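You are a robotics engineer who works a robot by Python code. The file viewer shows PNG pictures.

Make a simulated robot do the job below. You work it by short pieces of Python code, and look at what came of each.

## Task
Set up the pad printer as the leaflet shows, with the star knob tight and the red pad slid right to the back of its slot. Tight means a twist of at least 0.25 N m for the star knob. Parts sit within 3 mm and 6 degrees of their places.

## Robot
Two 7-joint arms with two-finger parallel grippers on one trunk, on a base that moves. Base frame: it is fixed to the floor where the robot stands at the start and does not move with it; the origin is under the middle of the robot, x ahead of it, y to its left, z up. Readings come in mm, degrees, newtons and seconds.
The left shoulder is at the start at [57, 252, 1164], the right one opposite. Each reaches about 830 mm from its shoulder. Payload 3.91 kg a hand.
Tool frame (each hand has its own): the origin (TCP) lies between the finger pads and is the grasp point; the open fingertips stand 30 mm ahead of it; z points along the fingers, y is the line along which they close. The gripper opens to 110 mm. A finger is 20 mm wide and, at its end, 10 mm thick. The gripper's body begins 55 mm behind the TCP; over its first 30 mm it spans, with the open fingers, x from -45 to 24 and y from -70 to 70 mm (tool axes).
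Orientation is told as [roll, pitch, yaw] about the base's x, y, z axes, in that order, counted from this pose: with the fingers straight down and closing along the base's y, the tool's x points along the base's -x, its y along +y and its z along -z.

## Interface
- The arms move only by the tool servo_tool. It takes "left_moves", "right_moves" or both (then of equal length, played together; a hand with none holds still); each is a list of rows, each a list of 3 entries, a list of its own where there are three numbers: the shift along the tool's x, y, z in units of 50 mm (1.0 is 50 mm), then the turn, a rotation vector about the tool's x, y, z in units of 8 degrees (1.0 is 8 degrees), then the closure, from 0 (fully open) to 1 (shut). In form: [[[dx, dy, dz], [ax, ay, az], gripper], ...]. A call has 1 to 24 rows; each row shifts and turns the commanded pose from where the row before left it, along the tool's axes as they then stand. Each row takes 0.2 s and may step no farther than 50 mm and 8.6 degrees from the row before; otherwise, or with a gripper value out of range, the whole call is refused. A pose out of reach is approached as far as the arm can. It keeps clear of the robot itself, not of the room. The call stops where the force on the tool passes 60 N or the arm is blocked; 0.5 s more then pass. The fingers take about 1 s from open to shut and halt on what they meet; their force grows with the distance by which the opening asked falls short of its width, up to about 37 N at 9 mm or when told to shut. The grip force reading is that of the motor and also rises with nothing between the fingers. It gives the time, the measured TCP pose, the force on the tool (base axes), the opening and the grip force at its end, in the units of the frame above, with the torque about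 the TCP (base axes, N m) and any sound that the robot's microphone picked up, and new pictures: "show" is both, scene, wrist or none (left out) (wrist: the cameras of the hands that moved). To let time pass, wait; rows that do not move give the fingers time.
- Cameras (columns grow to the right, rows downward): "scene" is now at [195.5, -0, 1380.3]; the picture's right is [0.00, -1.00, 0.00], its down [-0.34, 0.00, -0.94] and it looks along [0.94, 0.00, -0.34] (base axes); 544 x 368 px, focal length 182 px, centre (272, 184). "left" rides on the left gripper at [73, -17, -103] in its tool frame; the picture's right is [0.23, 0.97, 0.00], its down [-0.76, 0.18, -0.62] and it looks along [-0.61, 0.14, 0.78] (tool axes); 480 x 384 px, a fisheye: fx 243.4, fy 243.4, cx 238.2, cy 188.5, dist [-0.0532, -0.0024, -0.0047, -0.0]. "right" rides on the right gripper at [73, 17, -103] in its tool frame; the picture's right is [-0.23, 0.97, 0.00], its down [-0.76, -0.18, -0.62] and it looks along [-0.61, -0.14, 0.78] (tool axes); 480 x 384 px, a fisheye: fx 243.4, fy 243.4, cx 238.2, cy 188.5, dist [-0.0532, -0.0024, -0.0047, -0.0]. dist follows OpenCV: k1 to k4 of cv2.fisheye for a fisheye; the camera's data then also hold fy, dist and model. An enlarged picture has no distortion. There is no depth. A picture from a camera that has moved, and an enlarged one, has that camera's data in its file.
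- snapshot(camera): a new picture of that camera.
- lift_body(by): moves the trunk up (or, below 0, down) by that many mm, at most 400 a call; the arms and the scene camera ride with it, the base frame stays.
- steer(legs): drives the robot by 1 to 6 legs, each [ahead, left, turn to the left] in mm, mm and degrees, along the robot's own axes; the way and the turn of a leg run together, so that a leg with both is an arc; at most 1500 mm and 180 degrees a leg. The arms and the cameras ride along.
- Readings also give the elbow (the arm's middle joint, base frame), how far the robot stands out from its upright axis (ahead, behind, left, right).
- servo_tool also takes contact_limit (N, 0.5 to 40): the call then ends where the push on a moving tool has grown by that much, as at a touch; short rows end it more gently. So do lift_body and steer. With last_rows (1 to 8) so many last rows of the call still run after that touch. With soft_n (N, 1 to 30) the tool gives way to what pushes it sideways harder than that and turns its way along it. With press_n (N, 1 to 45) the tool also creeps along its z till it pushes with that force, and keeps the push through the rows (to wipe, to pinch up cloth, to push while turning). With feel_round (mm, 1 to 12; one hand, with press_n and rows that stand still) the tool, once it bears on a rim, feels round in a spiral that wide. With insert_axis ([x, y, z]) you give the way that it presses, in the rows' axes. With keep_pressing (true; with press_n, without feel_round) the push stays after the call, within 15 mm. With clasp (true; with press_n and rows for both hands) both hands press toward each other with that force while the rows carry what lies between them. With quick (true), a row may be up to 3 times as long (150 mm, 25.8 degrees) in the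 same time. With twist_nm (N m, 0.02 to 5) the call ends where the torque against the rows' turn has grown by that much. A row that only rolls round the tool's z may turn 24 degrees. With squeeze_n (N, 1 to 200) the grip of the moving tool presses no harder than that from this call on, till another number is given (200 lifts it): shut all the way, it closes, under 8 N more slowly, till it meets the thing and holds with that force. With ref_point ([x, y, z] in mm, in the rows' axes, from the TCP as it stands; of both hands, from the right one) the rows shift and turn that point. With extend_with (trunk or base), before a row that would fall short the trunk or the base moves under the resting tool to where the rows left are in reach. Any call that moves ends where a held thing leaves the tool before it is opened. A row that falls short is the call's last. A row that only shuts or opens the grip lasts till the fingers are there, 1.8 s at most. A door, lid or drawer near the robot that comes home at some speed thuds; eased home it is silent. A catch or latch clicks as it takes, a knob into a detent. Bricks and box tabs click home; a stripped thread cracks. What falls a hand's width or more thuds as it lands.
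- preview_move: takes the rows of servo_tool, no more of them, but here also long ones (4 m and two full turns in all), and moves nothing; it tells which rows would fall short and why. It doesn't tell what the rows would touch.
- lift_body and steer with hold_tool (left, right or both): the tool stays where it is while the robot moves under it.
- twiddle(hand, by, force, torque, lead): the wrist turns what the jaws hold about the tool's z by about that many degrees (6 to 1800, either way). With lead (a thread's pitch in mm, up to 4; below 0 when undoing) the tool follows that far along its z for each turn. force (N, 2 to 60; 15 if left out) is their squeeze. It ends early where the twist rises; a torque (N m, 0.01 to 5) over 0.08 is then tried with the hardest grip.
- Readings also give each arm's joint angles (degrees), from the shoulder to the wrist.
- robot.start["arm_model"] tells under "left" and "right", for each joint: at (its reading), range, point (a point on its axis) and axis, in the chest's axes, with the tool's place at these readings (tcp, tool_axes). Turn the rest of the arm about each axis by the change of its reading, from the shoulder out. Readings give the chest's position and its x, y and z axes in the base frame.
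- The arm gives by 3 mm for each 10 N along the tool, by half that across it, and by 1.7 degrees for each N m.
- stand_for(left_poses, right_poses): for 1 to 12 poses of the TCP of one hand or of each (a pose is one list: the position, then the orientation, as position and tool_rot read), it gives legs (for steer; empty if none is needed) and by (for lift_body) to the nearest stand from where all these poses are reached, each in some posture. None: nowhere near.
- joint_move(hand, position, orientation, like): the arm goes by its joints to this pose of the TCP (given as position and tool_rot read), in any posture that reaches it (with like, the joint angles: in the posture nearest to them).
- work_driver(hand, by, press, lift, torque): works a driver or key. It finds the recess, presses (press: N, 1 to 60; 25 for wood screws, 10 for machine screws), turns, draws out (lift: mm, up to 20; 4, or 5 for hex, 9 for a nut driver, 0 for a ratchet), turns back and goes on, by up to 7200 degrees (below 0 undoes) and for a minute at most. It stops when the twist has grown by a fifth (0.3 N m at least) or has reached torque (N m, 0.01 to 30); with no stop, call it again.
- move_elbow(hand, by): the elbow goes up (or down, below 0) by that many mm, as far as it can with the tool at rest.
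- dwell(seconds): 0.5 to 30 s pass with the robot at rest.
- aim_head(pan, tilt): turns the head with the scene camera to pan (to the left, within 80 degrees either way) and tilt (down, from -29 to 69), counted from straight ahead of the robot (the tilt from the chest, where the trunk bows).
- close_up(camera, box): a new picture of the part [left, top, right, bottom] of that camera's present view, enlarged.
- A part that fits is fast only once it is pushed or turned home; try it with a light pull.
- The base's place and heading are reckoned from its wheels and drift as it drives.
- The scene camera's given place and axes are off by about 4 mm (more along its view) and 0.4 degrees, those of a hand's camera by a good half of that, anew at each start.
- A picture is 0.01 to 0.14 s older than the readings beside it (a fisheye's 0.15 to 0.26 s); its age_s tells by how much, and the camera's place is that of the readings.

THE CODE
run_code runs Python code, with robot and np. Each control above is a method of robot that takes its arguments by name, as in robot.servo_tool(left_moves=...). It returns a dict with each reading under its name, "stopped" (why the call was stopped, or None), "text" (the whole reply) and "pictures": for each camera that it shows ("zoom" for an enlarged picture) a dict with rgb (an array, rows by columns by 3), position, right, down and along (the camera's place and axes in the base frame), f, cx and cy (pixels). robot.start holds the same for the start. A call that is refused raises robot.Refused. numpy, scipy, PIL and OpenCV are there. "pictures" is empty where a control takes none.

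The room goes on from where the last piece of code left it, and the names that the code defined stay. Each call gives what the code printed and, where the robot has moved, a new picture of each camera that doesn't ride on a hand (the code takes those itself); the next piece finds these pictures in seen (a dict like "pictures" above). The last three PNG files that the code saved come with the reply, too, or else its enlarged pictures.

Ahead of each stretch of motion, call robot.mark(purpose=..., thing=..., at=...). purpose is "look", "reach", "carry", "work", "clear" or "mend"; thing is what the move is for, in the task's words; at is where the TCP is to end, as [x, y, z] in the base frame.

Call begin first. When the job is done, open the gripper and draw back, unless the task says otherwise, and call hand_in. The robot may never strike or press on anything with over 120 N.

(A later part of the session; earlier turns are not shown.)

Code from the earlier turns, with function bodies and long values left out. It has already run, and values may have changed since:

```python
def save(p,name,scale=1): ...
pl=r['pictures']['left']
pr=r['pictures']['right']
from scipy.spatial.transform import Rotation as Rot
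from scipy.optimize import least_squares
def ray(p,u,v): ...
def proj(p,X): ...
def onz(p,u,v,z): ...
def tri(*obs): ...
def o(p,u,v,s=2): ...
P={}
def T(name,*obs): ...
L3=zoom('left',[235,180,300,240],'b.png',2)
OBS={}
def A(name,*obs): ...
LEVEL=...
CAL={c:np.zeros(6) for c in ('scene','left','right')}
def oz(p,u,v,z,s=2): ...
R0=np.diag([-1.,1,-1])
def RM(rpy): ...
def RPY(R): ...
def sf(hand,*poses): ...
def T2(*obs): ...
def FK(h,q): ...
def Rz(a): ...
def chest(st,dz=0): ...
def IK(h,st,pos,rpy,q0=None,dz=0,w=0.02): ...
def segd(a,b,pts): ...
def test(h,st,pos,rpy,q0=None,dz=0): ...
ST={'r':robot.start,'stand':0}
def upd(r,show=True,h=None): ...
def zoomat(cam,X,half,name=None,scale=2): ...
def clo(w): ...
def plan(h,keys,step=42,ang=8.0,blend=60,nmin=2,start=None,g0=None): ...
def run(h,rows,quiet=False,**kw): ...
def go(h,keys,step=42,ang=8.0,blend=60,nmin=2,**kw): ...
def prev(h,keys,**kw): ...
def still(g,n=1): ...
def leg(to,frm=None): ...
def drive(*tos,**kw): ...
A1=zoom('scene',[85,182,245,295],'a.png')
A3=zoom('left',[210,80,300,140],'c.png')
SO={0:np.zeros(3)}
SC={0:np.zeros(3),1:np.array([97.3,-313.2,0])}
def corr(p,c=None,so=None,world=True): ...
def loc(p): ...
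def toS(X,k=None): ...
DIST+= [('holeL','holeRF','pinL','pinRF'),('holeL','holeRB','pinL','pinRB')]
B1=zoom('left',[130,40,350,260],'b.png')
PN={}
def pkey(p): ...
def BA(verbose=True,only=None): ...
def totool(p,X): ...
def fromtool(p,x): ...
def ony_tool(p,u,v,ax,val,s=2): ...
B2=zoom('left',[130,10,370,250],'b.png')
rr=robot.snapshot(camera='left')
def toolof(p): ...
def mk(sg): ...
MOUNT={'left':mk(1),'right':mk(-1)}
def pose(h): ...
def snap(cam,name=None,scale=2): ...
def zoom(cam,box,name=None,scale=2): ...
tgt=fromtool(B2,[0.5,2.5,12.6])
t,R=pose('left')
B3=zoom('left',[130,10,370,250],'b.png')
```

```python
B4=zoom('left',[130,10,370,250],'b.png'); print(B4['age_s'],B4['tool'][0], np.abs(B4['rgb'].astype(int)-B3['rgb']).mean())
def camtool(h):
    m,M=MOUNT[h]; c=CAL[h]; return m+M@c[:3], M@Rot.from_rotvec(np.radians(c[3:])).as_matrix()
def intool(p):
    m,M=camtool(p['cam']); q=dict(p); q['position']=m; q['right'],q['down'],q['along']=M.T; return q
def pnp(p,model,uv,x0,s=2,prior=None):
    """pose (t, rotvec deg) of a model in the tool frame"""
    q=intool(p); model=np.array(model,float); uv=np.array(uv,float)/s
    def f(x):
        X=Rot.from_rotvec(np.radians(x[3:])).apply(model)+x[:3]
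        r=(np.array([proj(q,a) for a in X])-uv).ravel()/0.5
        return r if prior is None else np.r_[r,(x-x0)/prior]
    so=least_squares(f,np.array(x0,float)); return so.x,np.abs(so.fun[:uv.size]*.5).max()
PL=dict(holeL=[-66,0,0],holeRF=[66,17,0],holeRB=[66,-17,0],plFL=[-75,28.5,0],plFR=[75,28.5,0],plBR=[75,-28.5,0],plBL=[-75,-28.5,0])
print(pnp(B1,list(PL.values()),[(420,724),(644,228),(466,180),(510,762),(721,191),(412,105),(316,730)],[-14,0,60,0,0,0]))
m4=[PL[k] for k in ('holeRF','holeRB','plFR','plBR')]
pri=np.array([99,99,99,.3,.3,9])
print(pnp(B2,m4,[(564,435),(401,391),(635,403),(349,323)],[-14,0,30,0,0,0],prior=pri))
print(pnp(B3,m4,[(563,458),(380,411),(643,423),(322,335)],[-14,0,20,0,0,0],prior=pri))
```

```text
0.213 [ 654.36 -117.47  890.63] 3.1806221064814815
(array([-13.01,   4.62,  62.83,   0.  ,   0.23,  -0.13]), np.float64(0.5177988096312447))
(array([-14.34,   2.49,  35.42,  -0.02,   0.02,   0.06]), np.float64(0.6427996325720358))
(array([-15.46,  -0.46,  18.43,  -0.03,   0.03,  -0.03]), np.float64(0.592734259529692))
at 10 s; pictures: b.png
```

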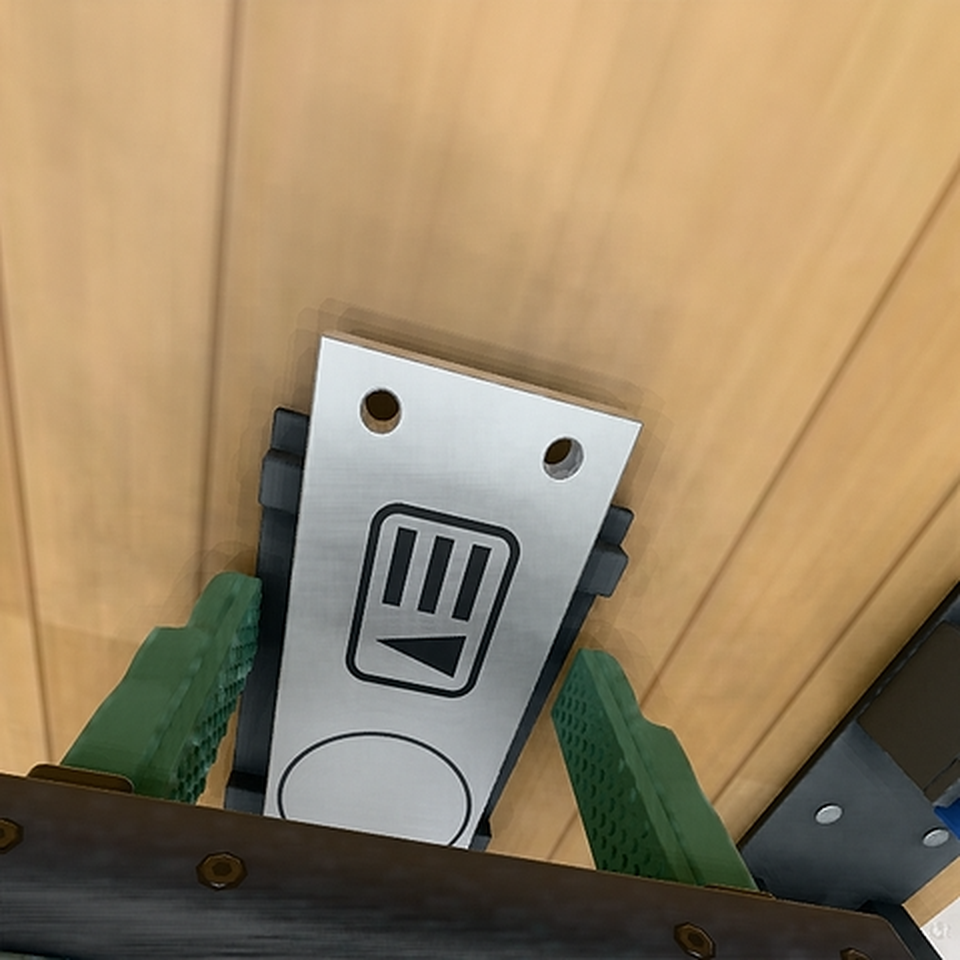

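```python
r=upd(robot.dwell(seconds=0.5),True,'left')
B4=zoom('left',[130,10,370,250],'b.png'); print(B4['age_s'],B4['tool'][0],RPY(B4['tool'][1]), np.abs(B4['rgb'].astype(int)-B3['rgb']).mean())
```

```text
t: 10.4
left_position: [654.1, -116.6, 891.3]
left_tool_rot: [0.1, -0.1, 97.2]
left_contact_force: [-0.1, -0.3, 0.3]
left_mean force: [-0.3, -0.51, -0.11]
left_torque: [0.0, -0.01, -0.01]
left_gripper_width: 70.1
left_gripper_force: 0.0
left_joint angles: [121.1, 32.6, -115.5, 86.2, -82.2, 69.1, -31.4]
left_elbow: [454.7, 87.5, 1186.7]
robot x, y, heading: [97.4, -313.3, -0.7]
chest position: [134.4, -316.8, 1172.0]
0.225 [ 654.26 -117.59  890.62] [-0.01 -0.17 97.16] 4.479696180555556
at 10 s; pictures: scene, b.png
```

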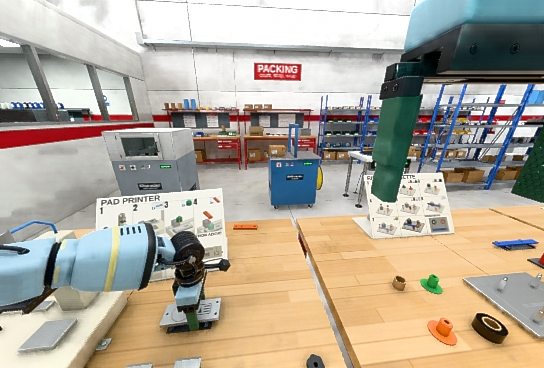

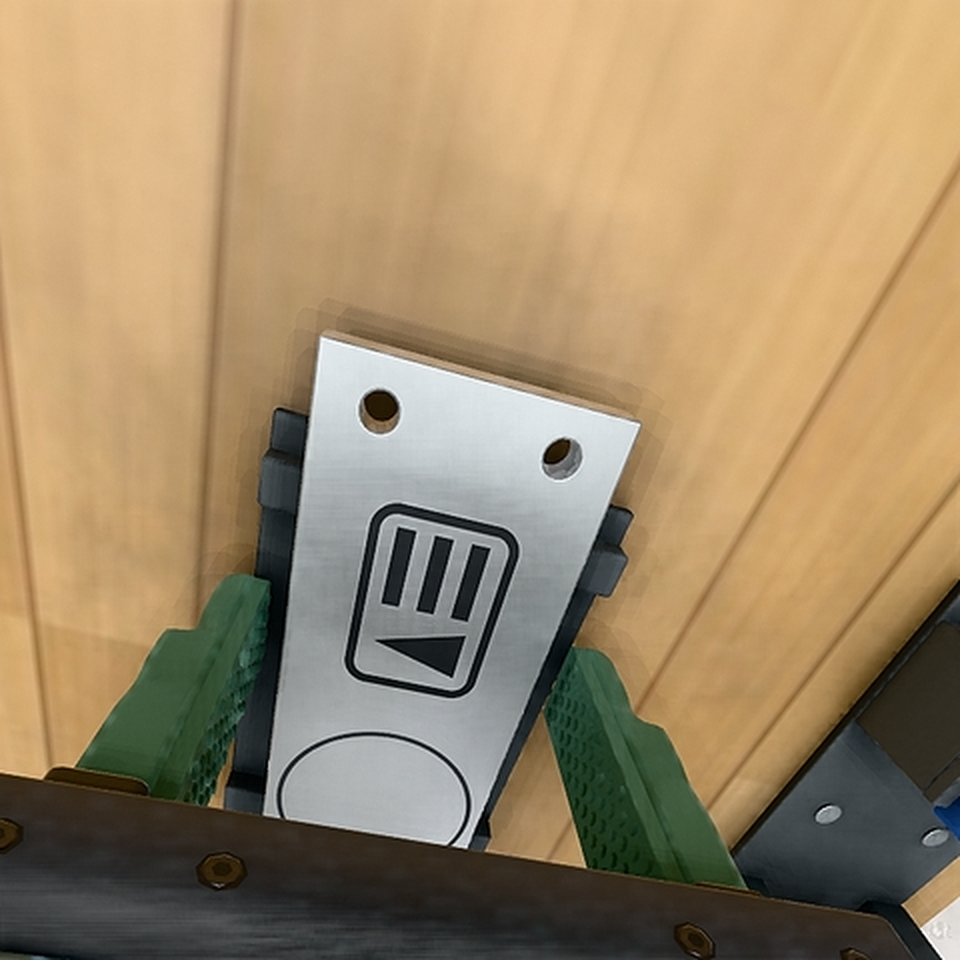

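```python
def row(d,a=(0,0,0),g=0): return [[float(x)/50 for x in d],[float(x)/8 for x in a],float(g)]
r=run('left',[row([0,-0.3,-3],g=clo(66)),row([0,0,0],g=clo(64)),row([0,0,0],g=1),row([0,0,0],g=1)])
B5=zoom('left',[130,10,370,250],'b.png'); print(B5['tool'][0],RPY(B5['tool'][1]))
B6=zoomat('scene',toS(P['plFR'])+[0,60,10],30,'a.png')
```

```text
t: 11.6
left_position: [656.2, -117.2, 895.5]
left_tool_rot: [0.1, -0.1, 97.2]
left_contact_force: [-0.6, 0.4, 0.5]
left_mean force: [0.22, 0.21, 0.01]
left_torque: [-0.07, -0.16, 0.05]
left_gripper_width: 57.7
left_gripper_force: 37.1
left_joint angles: [122.3, 32.3, -116.6, 86.1, -81.0, 68.7, -31.8]
left_elbow: [451.0, 87.4, 1194.0]
left joints allow a turn about the tool's z of: [140.0, -210.0]
robot x, y, heading: [97.3, -313.3, -0.7]
chest position: [134.5, -316.8, 1171.6]
[ 654.93 -116.84  896.11] [ 0.11 -0.14 97.1 ]
at 12 s; pictures: scene, b.png, a.png
```

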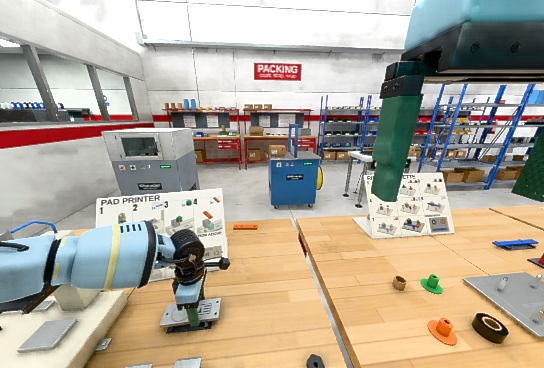

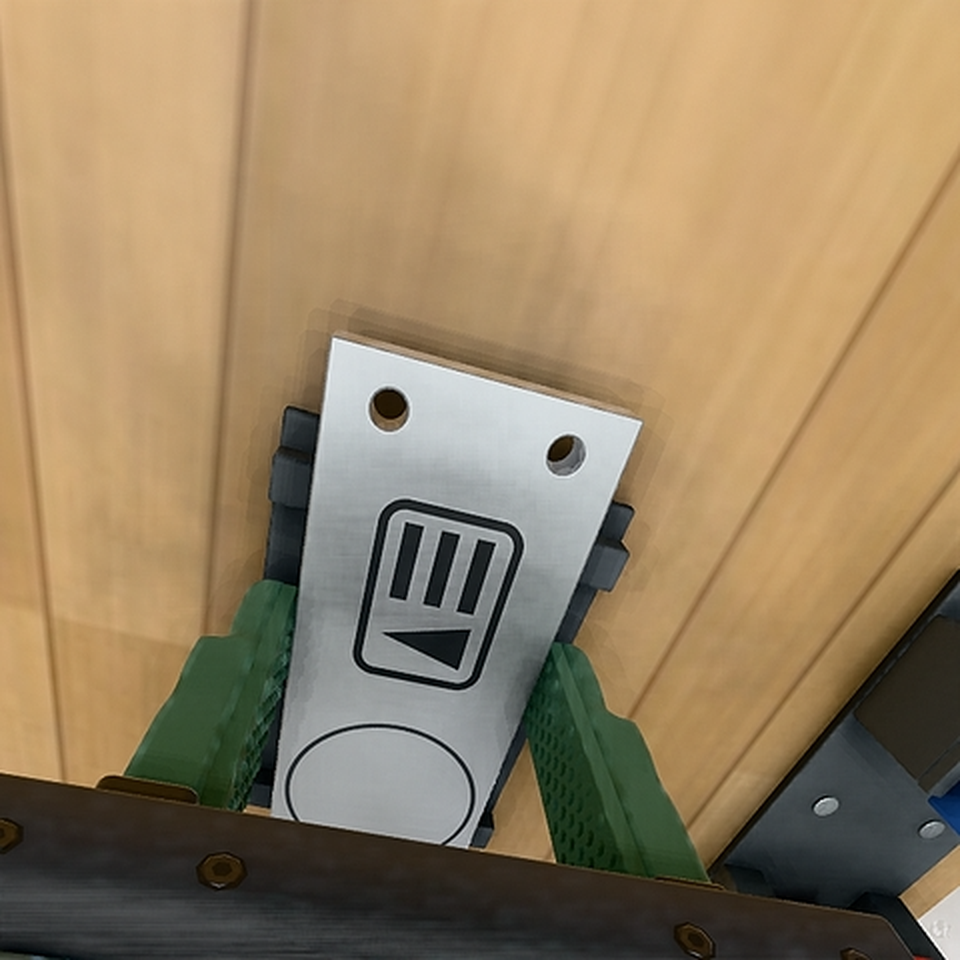

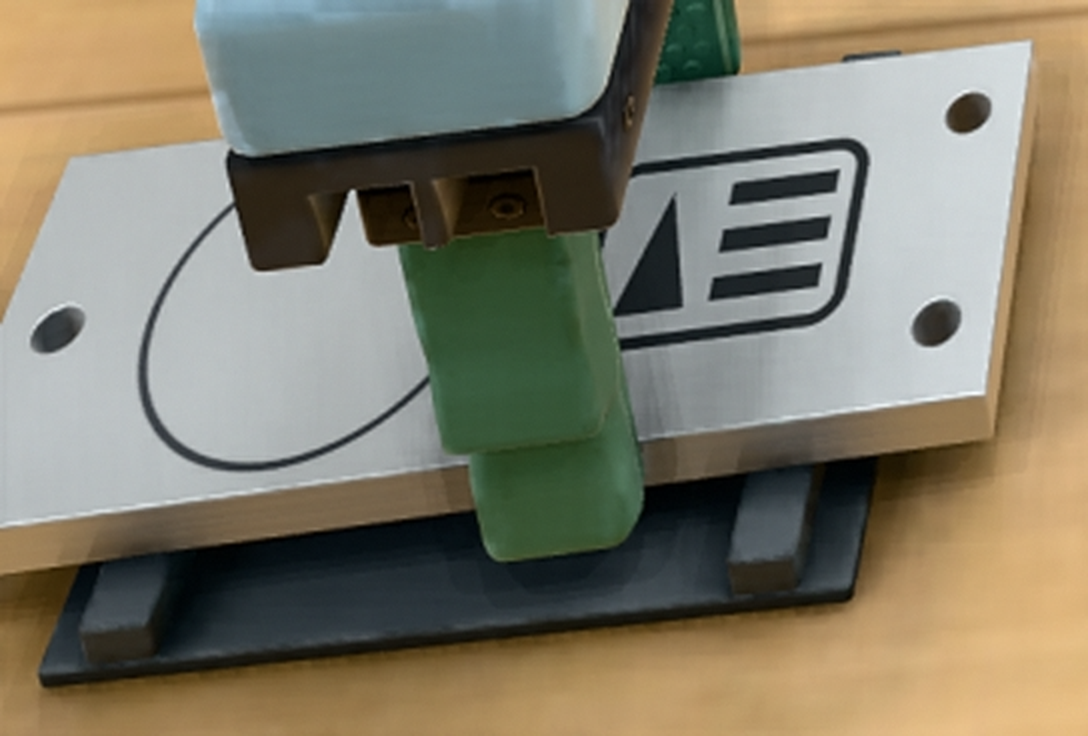

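```python
t,R=pose('left')
keys=[(t+[0,0,70],None),([447,-145,1015],[0,0,94.5])]
prev('left',keys,step=30,blend=40)
robot.mark(purpose='carry',thing='printing plate',at=[558,383,940])
rows=[row([0,0,-4],g=1)]+plan('left',keys,step=30,blend=40,start=(t+[0,0,4],R))+still(1)
r=run('left',rows)
B7=zoom('left',[130,10,370,250],'b.png'); print(B7['tool'][0],RPY(B7['tool'][1]))
```

```text
11 rows: every row is in reach
t: 14.4
left_position: [446.9, -145.5, 1016.5]
left_tool_rot: [0.0, 0.0, 94.4]
left_contact_force: [0.6, 0.8, -6.8]
left_torque: [-0.12, 0.0, 0.02]
left_gripper_width: 57.7
left_gripper_force: 37.3
left_joint angles: [142.0, 45.3, -111.3, 134.2, -76.3, 76.3, -1.3]
left_elbow: [391.8, 148.9, 1272.3]
left joints allow a turn about the tool's z of: [170.0, -180.0]
robot x, y, heading: [97.4, -313.3, -0.7]
chest position: [134.4, -316.0, 1171.1]
[ 447.17 -145.25 1017.4 ] [ 0.17 -0.04 94.34]
at 14 s; pictures: scene, b.png
```

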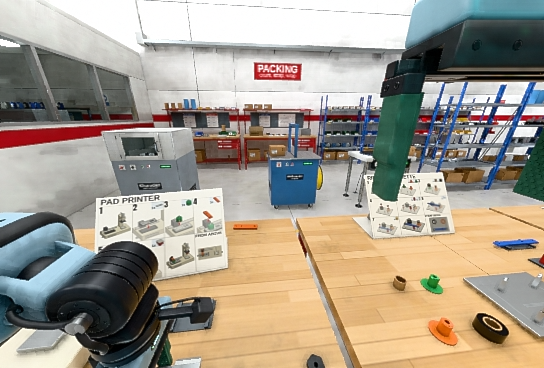

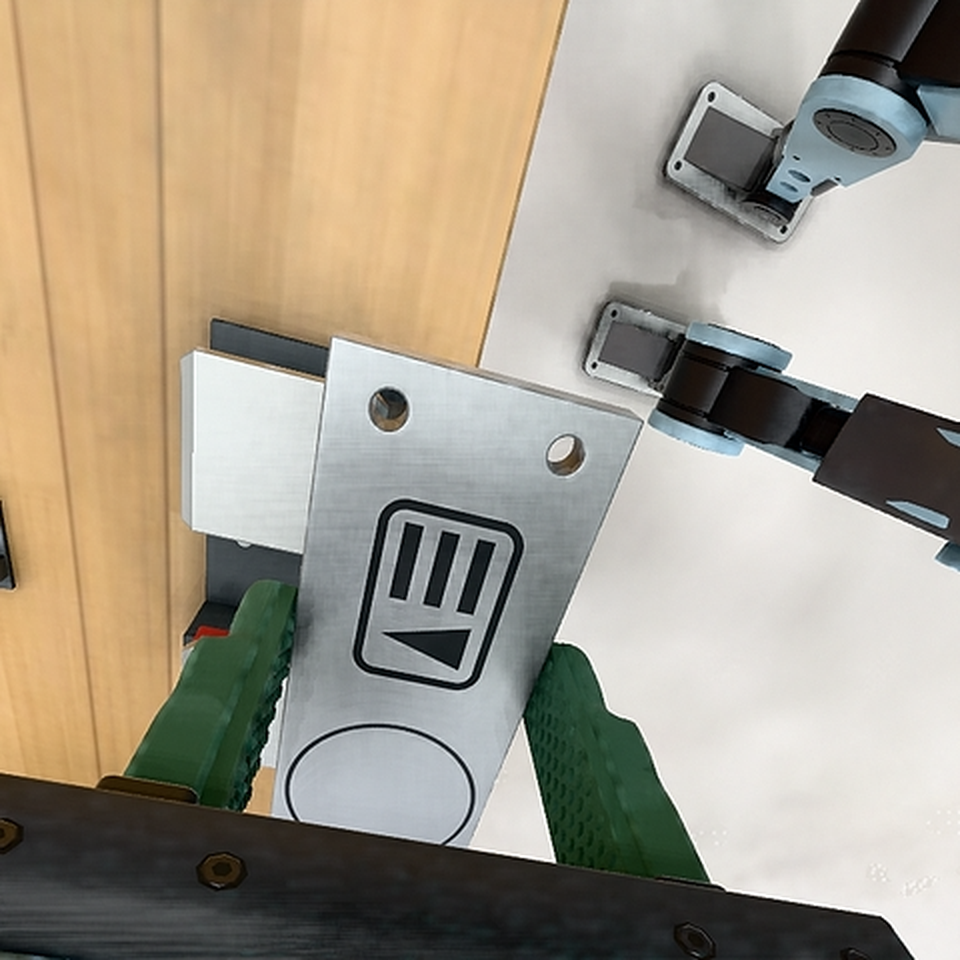

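```python
r=drive((60,200,0))
SC[2]=np.array([*r['robot x, y, heading'][:2],0.])
C0_=snap('left','a.png')
C1=zoom('scene',[100,180,400,368],'b.png')
```

```text
t: 19.4
left_position: [409.3, 353.2, 1015.1]
left_tool_rot: [0.1, -0.1, 94.7]
left_contact_force: [-0.6, 0.5, -6.1]
left_torque: [-0.1, -0.02, -0.02]
left_gripper_width: 57.7
left_gripper_force: 36.9
left_joint angles: [142.0, 45.3, -111.3, 134.2, -76.4, 76.2, -1.4]
left_elbow: [348.0, 646.8, 1270.1]
right_position: [390.6, 27.4, 1348.5]
right_tool_rot: [-0.1, 0.0, -0.3]
right_contact_force: [0.5, 0.1, -0.1]
right_torque: [0.02, -0.01, 0.0]
right_gripper_width: 110.1
right_gripper_force: 0.0
right_joint angles: [163.0, 33.0, -83.2, 95.1, -42.0, 115.3, -103.9]
right_elbow: [303.1, -227.7, 1387.2]
trunk travel left (down, up): [-424.0, 90.0]
robot x, y, heading: [58.6, 181.3, -0.3]
stands out: [407.0, 280.0, 541.0, 477.0]
chest position: [98.5, 181.5, 1171.0]
chest axes: [[0.9124, -0.005, -0.4092], [0.0056, 1.0, 0.0001], [0.4092, -0.0024, 0.9124]]
head pan, tilt: [0.0, 20.1]
at 19 s; pictures: scene, a.png, b.png
```

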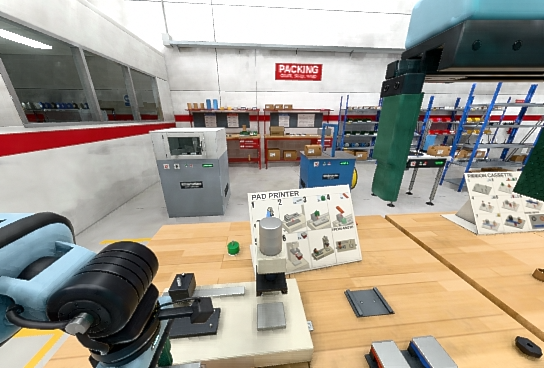

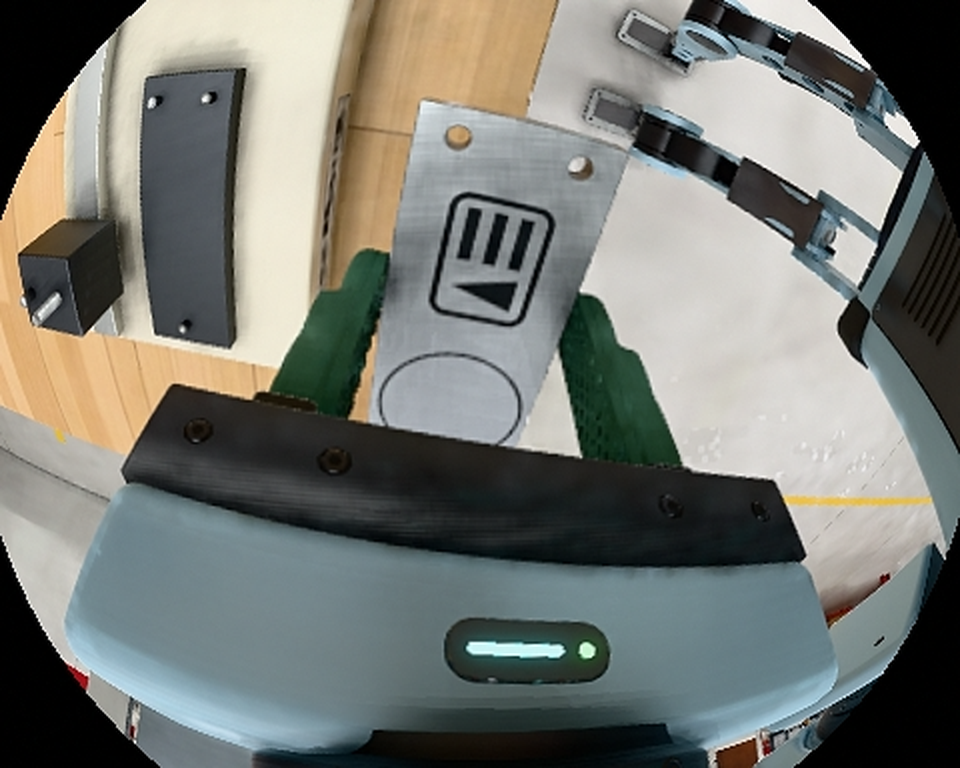

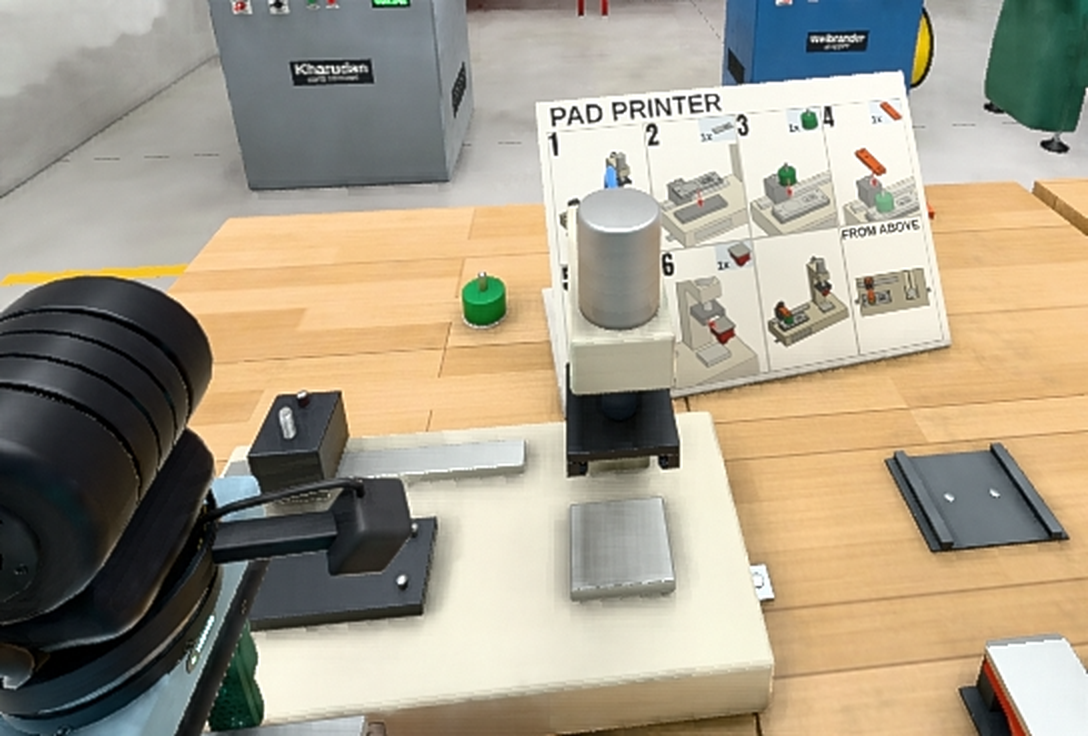

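```python
C2=zoom('left',[5,20,140,185],'a.png')
C3=zoom('scene',[240,262,305,306],'b.png')
C4=zoom('scene',[205,228,270,272],'c.png')
```

```text
at 19 s; pictures: a.png, b.png, c.png
```

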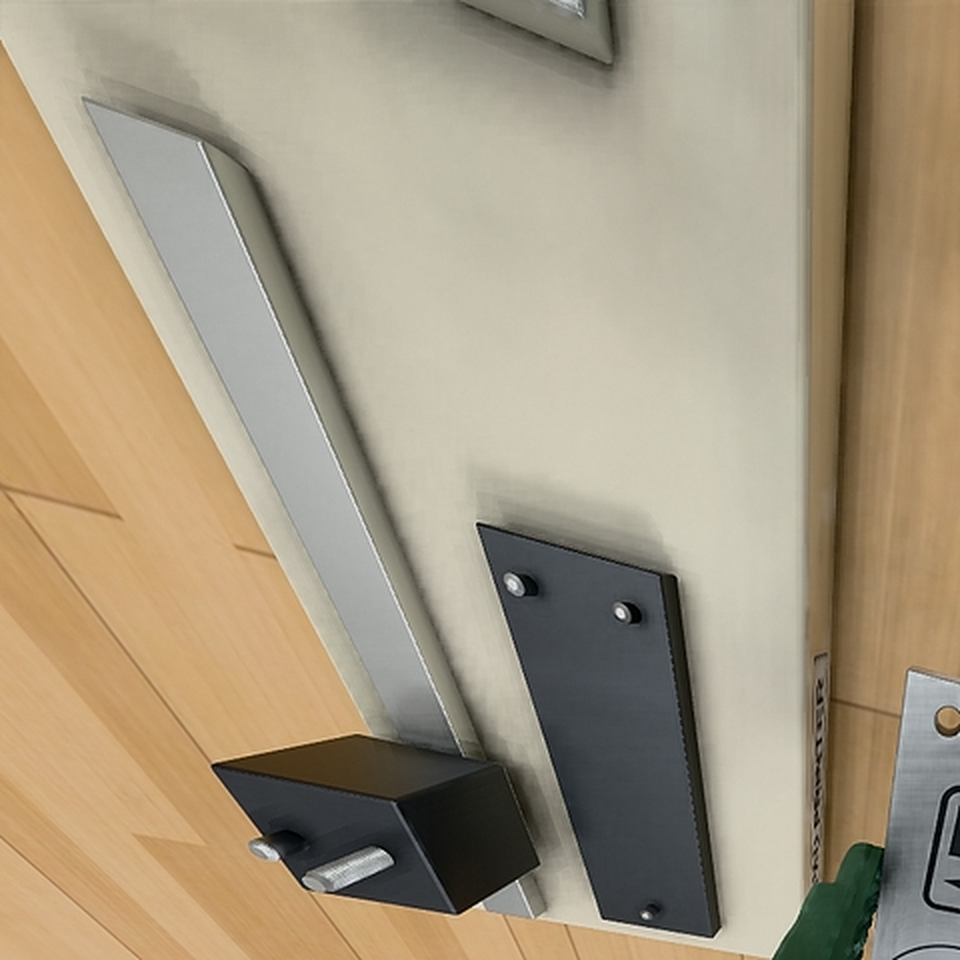

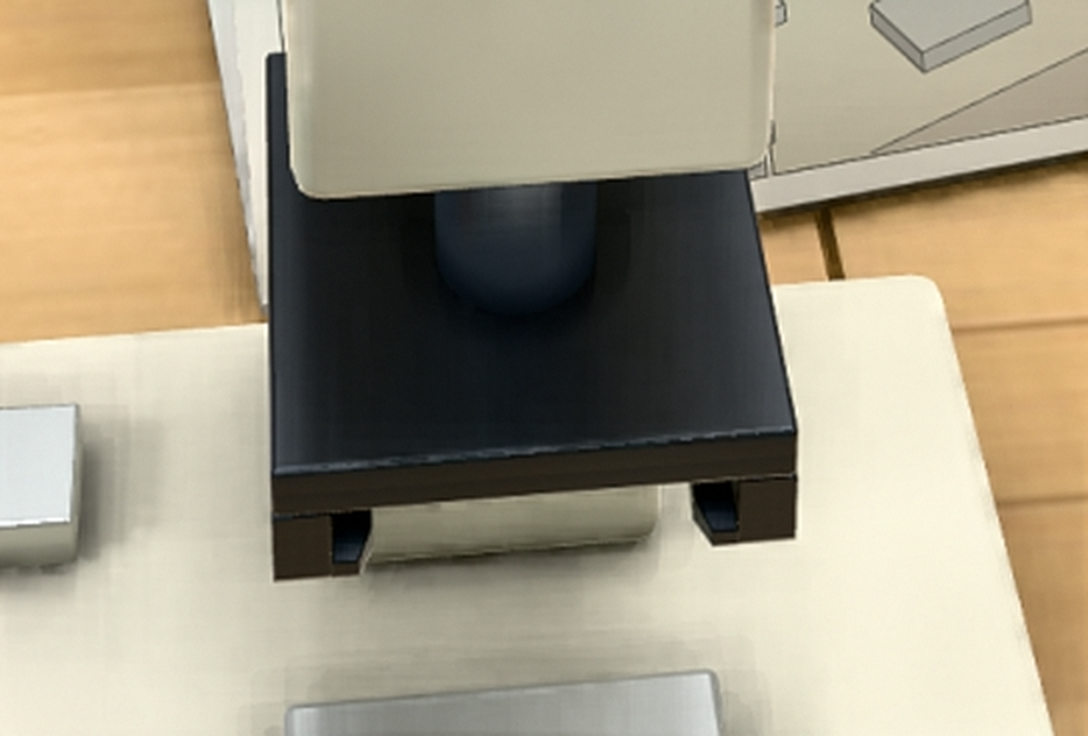

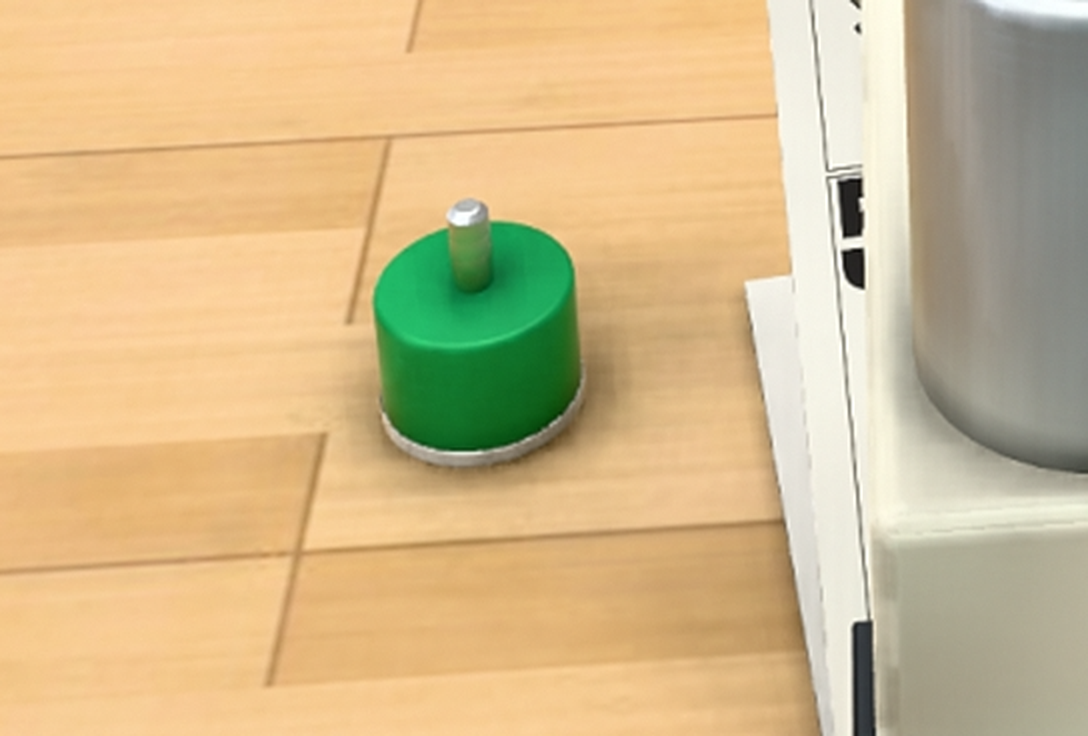

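```python
C5=zoom('left',[330,0,480,230],'a.png')
C6=zoom('scene',[160,268,240,340],'b.png')
C7=zoom('right',[240,60,420,240],'c.png')
```

```text
at 19 s; pictures: a.png, b.png, c.png
```

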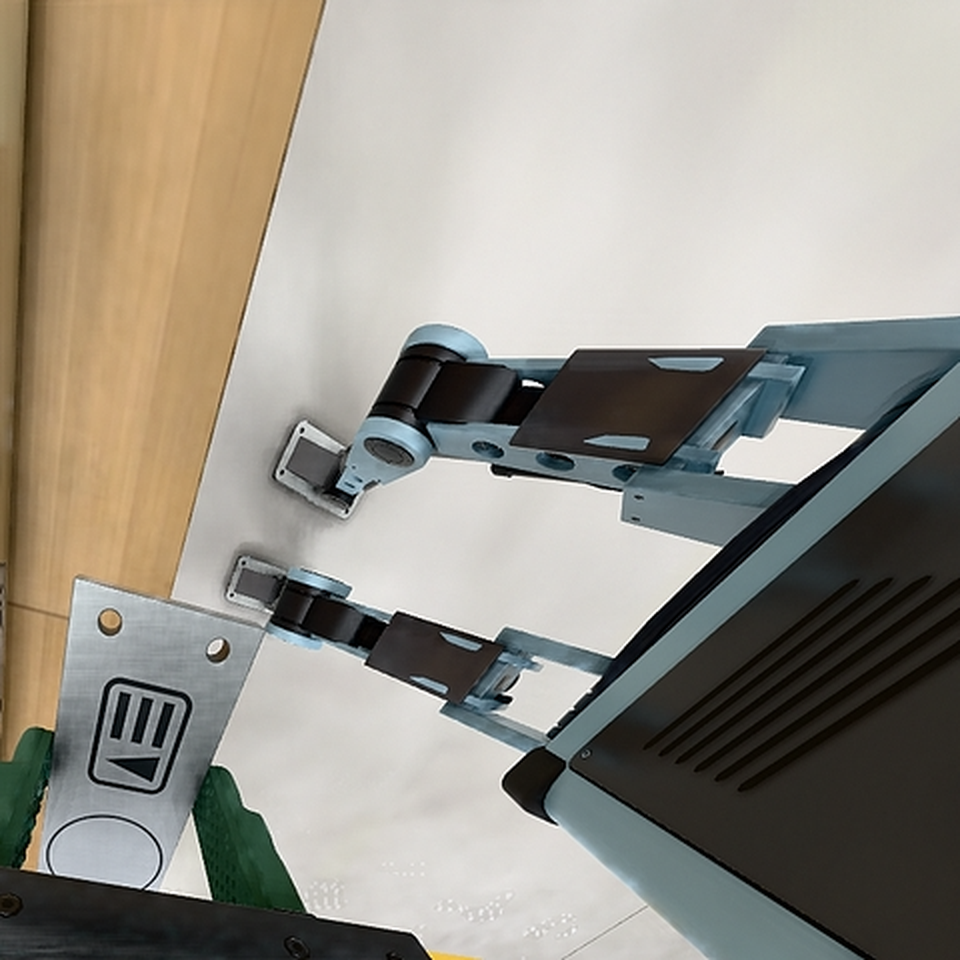

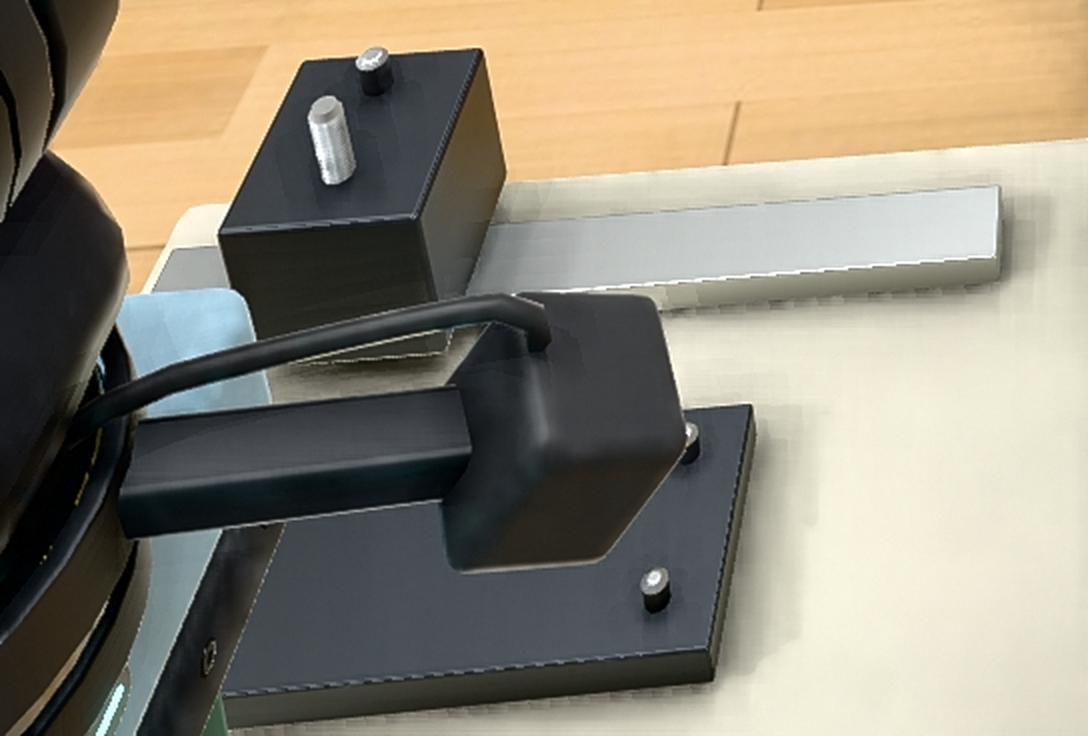

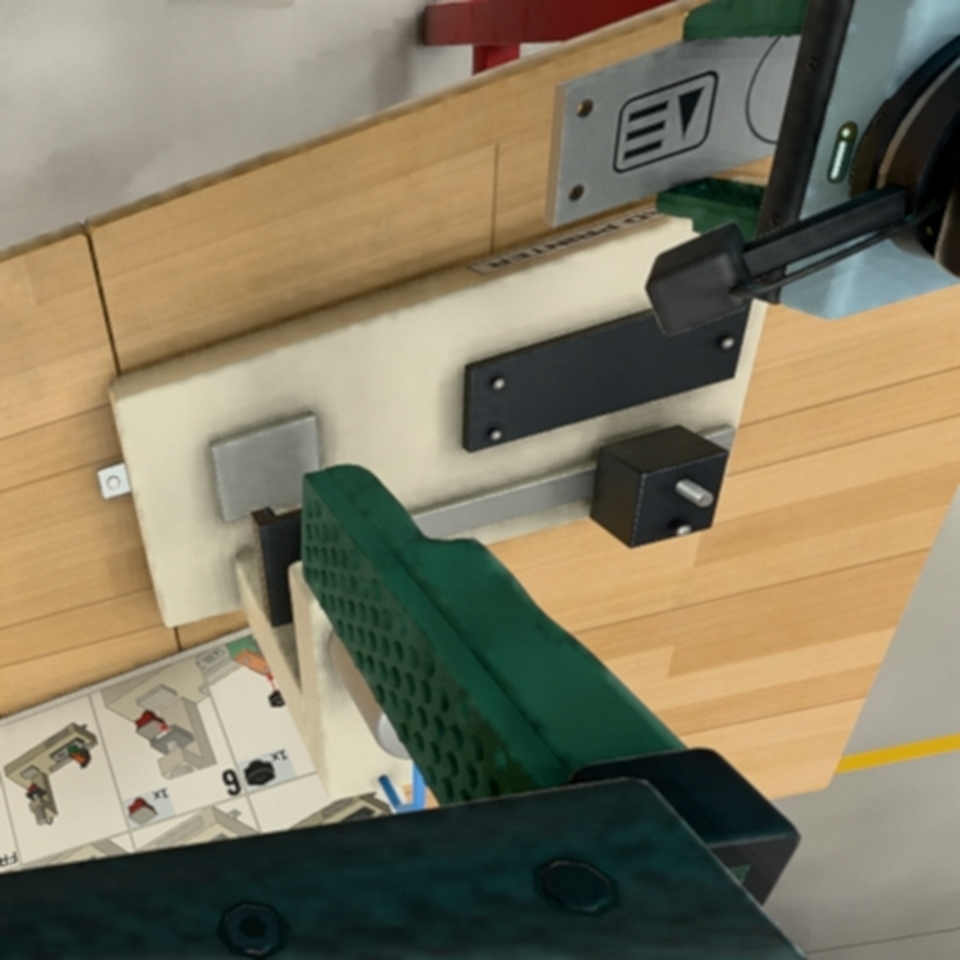

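```python
import inspect
A('pinL',o(C2,646,914),o(C7,728,342)); A('pinRF',o(C2,620,612),o(C6,654,579),o(C7,499,383)); A('pinRB',o(C2,512,584),o(C7,495,435))
A('bedFR',o(C2,663,574),o(C6,712,646)); A('bedBR',o(C2,477,523),o(C6,752,405),o(C7,471,451)); A('bedBL',o(C2,602,919)); A('bedFL',o(C2,711,936))
A('stud',o(C2,315,882),o(C6,325,108),o(C7,705,498)); A('bpin',o(C2,260,848),o(C6,372,59),o(C7,684,529))
A('blkFR',o(C2,394,800),o(C6,417,217),o(C7,645,475)); A('blkFL',o(C2,459,913),o(C6,219,233),o(C7,728,450)); A('blkBR',o(C2,213,766),o(C6,482,49),o(C7,632,546))
A('slotFLtop',o(C3,272,471)); A('slotFRtop',o(C3,797,428)); A('tab',o(C7,113,482))
A('leafBR',o(C1,951,345)); A('leafTR',o(C1,902,71)); A('leafTL',o(C1,536,102),o(A1,97,108))
A('cupTop',o(C4,476,283),o(L3,441,665))
PSIG=[.6,.6,.6,.09,.09,.09]
def BA(verbose=True,only=None):
    names=list(OBS); cams=['scene','left','right']
    ks=sorted({p['stand'] for n in names for p,_,_ in OBS[n]}-{0})
    pks=sorted({pkey(p) for n in names for p,_,_ in OBS[n]})
    na=18+3*len(ks); nb=na+6*len(pks); ni={n:i for i,n in enumerate(names)}
    x0=np.concatenate([CAL[c] for c in cams]+[SO.get(k,SO[max(SO)]) for k in ks]+[PN.get(k,np.zeros(6)) for k in pks]+[P[n] if n in P else tri(*[(corr(p),u,v) for p,u,v in OBS[n]])[0] for n in names])
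    pics={}
    for n in names:
        for p,u,v in OBS[n]: pics.setdefault(id(p),[p,[],[]]); pics[id(p)][1].append(ni[n]); pics[id(p)][2].append([u,v])
    pics=[(p,np.array(i),np.array(uv),pks.index(pkey(p))) for p,i,uv in pics.values()]
    def f(x):
        cal={c:x[6*i:6*i+6] for i,c in enumerate(cams)}; so={k:x[18+3*i:21+3*i] for i,k in enumerate(ks)}; so[0]=np.zeros(3)
        pn=x[na:nb].reshape(-1,6); X=x[nb:].reshape(-1,3); r=[]
        for p,i,uv,j in pics:
            q=corr(p,cal[p['cam']]+pn[j],so[p['stand']])
            c=(X[i]-q['position'])@np.array([q['right'],q['down'],q['along']]).T
            sig=np.hypot(0.6,0.1*q['f']/c[:,2:3])
            r.append(((c[:,:2]/c[:,2:3]*q['f']+[q['cx'],q['cy']]-uv)/sig).ravel())
        for c in cams: r.append(cal[c]/((1 if c=='scene' else 0.6)*np.array([3,3,5,.3,.3,.3])))
        for k in ks: r.append(so[k]/[20,20,1.5])
        r.append((pn/PSIG).ravel())
        for g in LEVEL:
            zs=X[[ni[n] for n in g],2]; r.append((zs-zs.mean())/0.2)
        for a,b,c,d in DIST: r.append([(np.linalg.norm(X[ni[a]]-X[ni[b]])-np.linalg.norm(X[ni[c]]-X[ni[d]]))/0.2])
        return np.concatenate(r)
    s=least_squares(f,x0,loss='soft_l1',f_scale=2,x_scale='jac',max_nfev=15)
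    for i,c in enumerate(cams): CAL[c]=s.x[6*i:6*i+6]
    for i,k in enumerate(ks): SO[k]=s.x[18+3*i:21+3*i]
    for i,k in enumerate(pks): PN[k]=s.x[na+6*i:na+6*i+6]
    for i,n in enumerate(names): P[n]=s.x[nb+3*i:nb+3+3*i]
    if verbose:
        print(CAL,SO,s.cost)
        for n in (only or names): print(n,P[n],[round(float(np.linalg.norm(proj(corr(p,CAL[p['cam']]+PN[pkey(p)]),P[n])-[u,v])),1) for p,u,v in OBS[n]])
BA()
o_,d_=ray(loc(C5),503/2,782/2)
for y in (330,350,370): print('chest corner',o_+d_*(181+y-181-o_[1])/d_[1]-[58.6,181.3,0])
o_,d_=ray(loc(C5),440/2,712/2)
for y in (330,350): print('hip',o_+d_*(y-o_[1])/d_[1]-[58.6,181.3,0])
print(C5['position'])
```

```text
{'scene': array([ 1.92, -0.57,  0.13,  0.04,  0.13, -0.01]), 'left': array([ 0.23,  1.86, -2.52,  0.15,  0.09,  0.02]), 'right': array([ 1.96, -2.55,  1.84,  0.02,  0.03, -0.13])} {0: array([0., 0., 0.]), 1: array([ 2.75, -5.15,  0.12]), 2: array([2.39, 6.24, 0.36])} 139.62646861491493
pinL [552.81 462.24 919.58] [0.1, 0.4, 0.1, 0.1, 0.2]
pinRF [547.82 329.3  919.67] [0.4, 0.6, 0.3, 0.6, 0.1, 0.4]
pinRB [581.7  332.35 919.68] [0.7, 0.7, 0.4, 0.8, 0.7]
bedFL [523.31 473.02 912.27] [0.4, 0.1, 0.5, 0.7]
bedFR [537.75 314.7  912.4 ] [0.6, 0.6, 1.7, 1.9, 2.2]
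bedBR [594.12 320.1  912.42] [0.5, 0.7, 1.2, 0.7, 1.0, 1.2]
bedBL [580.07 478.61 912.31] [0.2, 0.4, 0.4]
stud [619.38 427.85 984.63] [0.4, 0.1, 0.2, 0.5, 0.5]
bpin [646.98 430.29 972.33] [0.3, 0.1, 0.7, 1.0, 0.2]
blkFR [606.84 402.87 961.91] [1.0, 1.3, 0.2, 0.3, 1.4]
blkFL [602.23 450.   961.82] [0.3, 1.4, 1.1, 1.1, 0.6]
blkBR [659.54 407.92 961.86] [0.7, 0.4, 1.1, 1.2, 0.7]
holeL [646.87 -41.11 872.11] [0.5, 0.7, 0.4, 0.7, 0.0]
holeRF [ 646.54 -174.16  872.08] [0.2, 0.5, 0.4, 0.1, 0.5, 0.1, 0.1]
holeRB [ 680.22 -169.96  872.09] [0.1, 0.3, 0.2, 0.3, 0.5, 0.2, 0.4]
plFL [617.4  -35.74 872.02] [0.4, 0.2, 0.2, 0.5, 0.3]
plFR [ 636.08 -184.32  871.87] [0.1, 0.6, 1.0, 0.7, 0.8, 0.2, 0.5]
plBR [ 692.77 -177.06  872.02] [0.3, 0.5, 0.7, 0.3, 0.2, 0.1, 0.1]
plBL [674.03 -28.7  872.12] [0.3, 0.1, 0.3, 0.3, 0.2]
knob [ 534.08 -426.81  871.38] [0.0, 0.2]
scr1 [ 474.94 -112.91  854.7 ] [0.3, 0.2, 0.2, 0.2]
scr2 [ 514.78 -109.15  854.77] [0.2, 0.4, 0.1, 0.5, 0.3]
padFL [462.81 -39.64 911.71] [0.9, 2.9, 0.1]
padFR [467.05 -91.4  911.8 ] [0.8, 0.2, 0.8]
padBL [514.32 -35.24 911.71] [0.5, 0.5, 0.6]
padBR [518.91 -86.83 911.71] [0.2, 0.5, 0.3]
slotFLtop [ 543.11  218.14 1035.25] [0.5, 3.2, 0.7, 0.2]
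slotFRtop [ 549.16  151.29 1035.27] [0.5, 0.9, 1.2, 0.2, 0.8]
anvFL [544.92 218.04 914.04] [0.6, 3.1, 1.0]
anvFR [550.93 150.04 914.02] [0.5, 1.1, 1.4]
tab [588.41  86.58 854.51] [0.2, 0.1, 0.6]
leafBR [ 825.08 -167.95  855.54] [0.2, 0.1, 0.2, 0.9]
leafTR [ 968.88 -135.26 1116.49] [0.1, 0.1, 0.1]
barH1 [1091.5  -246.6   862.56] [0.3, 0.4]
barFR [1076.65 -261.2   862.5 ] [0.6, 1.0]
barBR [1105.71 -261.32  862.61] [0.5, 1.0]
barFRb [1074.86 -260.78  852.33] [0.1, 0.1]
slotBRtop [ 618.98  157.77 1035.16] [0.2, 0.4]
leafTL [ 865.81  264.34 1121.45] [3.8, 0.4]
cupTop [851.71 335.17 909.59] [7.0, 3.3]
chest corner [ 99.2  148.7  905.93]
chest corner [-13.15 168.7  816.72]
chest corner [-125.5   188.7   727.52]
hip [-26.32 148.7  685.67]
hip [-190.24  168.7   505.95]
[ 431.4  281.5 1119.9]
at 19 s; pictures: none, as the robot has not moved
```

```python
xpl,e=pnp(B7,m4,[(565,455),(389,409),(643,420),(331,336)],[-14,0,22,0,0,0],prior=np.array([99,99,99,.4,.4,9])); print(xpl,e)
def fit2d(src,dst):
    src=np.array(src)[:,:2]; dst=np.array(dst)[:,:2]; a=src-src.mean(0); b=dst-dst.mean(0)
    th=np.arctan2((a[:,0]*b[:,1]-a[:,1]*b[:,0]).sum(),(a*b).sum()); M=Rz(np.degrees(th))[:2,:2]
    return np.degrees(th),dst.mean(0)-M@src.mean(0),np.abs(a@M.T-b).max()
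holes_t=Rot.from_rotvec(np.radians(xpl[3:])).apply([PL[k] for k in ('holeL','holeRF','holeRB')])+xpl[:3]
pins=[toS(P[k]) for k in ('pinL','pinRF','pinRB')]
yaw,xy,e=fit2d(holes_t@R0.T,pins); print(yaw,xy,e,pins)
zf=912.35+10+xpl[2]; print(zf)
keys=[([xy[0]-15,xy[1],1005],[0,0,yaw]),([xy[0],xy[1],zf+16],None)]
prev('left',keys,step=30,blend=35)
robot.mark(purpose='carry',thing='printing plate',at=[float(xy[0]),float(xy[1]),float(zf)])
r=run('left',plan('left',keys,step=30,blend=35)+still(1,2))
D1=zoom('left',[130,10,370,250],'a.png'); print(D1['tool'][0],RPY(D1['tool'][1]))
D2=zoom('left',[200,25,330,115],'b.png')
D0=snap('left','c.png')
```

```text
[-15.65   1.04  22.55  -0.04   0.06  -0.22] 0.5888631356822032
94.61885337867434 [559.99 371.66] 0.027460362412881523 [array([552.13, 452.92, 919.58]), array([546.31, 320.01, 919.67]), array([580.2 , 322.84, 919.68])]
944.9025943263391
8 rows: every row is in reach
t: 21.7
left_position: [560.1, 370.7, 959.9]
left_tool_rot: [0.1, 0.0, 94.7]
left_contact_force: [-0.9, 0.0, -5.6]
left_mean force: [-0.01, 0.05, -6.87]
left_torque: [-0.08, 0.01, 0.01]
left_gripper_width: 57.7
left_gripper_force: 36.4
left_joint angles: [131.3, 38.3, -114.4, 103.0, -79.7, 73.9, -24.5]
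left_elbow: [389.0, 615.7, 1230.2]
left joints allow a turn about the tool's z of: [140.0, -200.0]
robot x, y, heading: [58.6, 181.5, -0.3]
chest position: [98.4, 180.7, 1169.6]
[557.65 372.31 960.05] [ 0.11 -0.02 94.84]
at 22 s; pictures: scene, a.png, b.png, c.png
```

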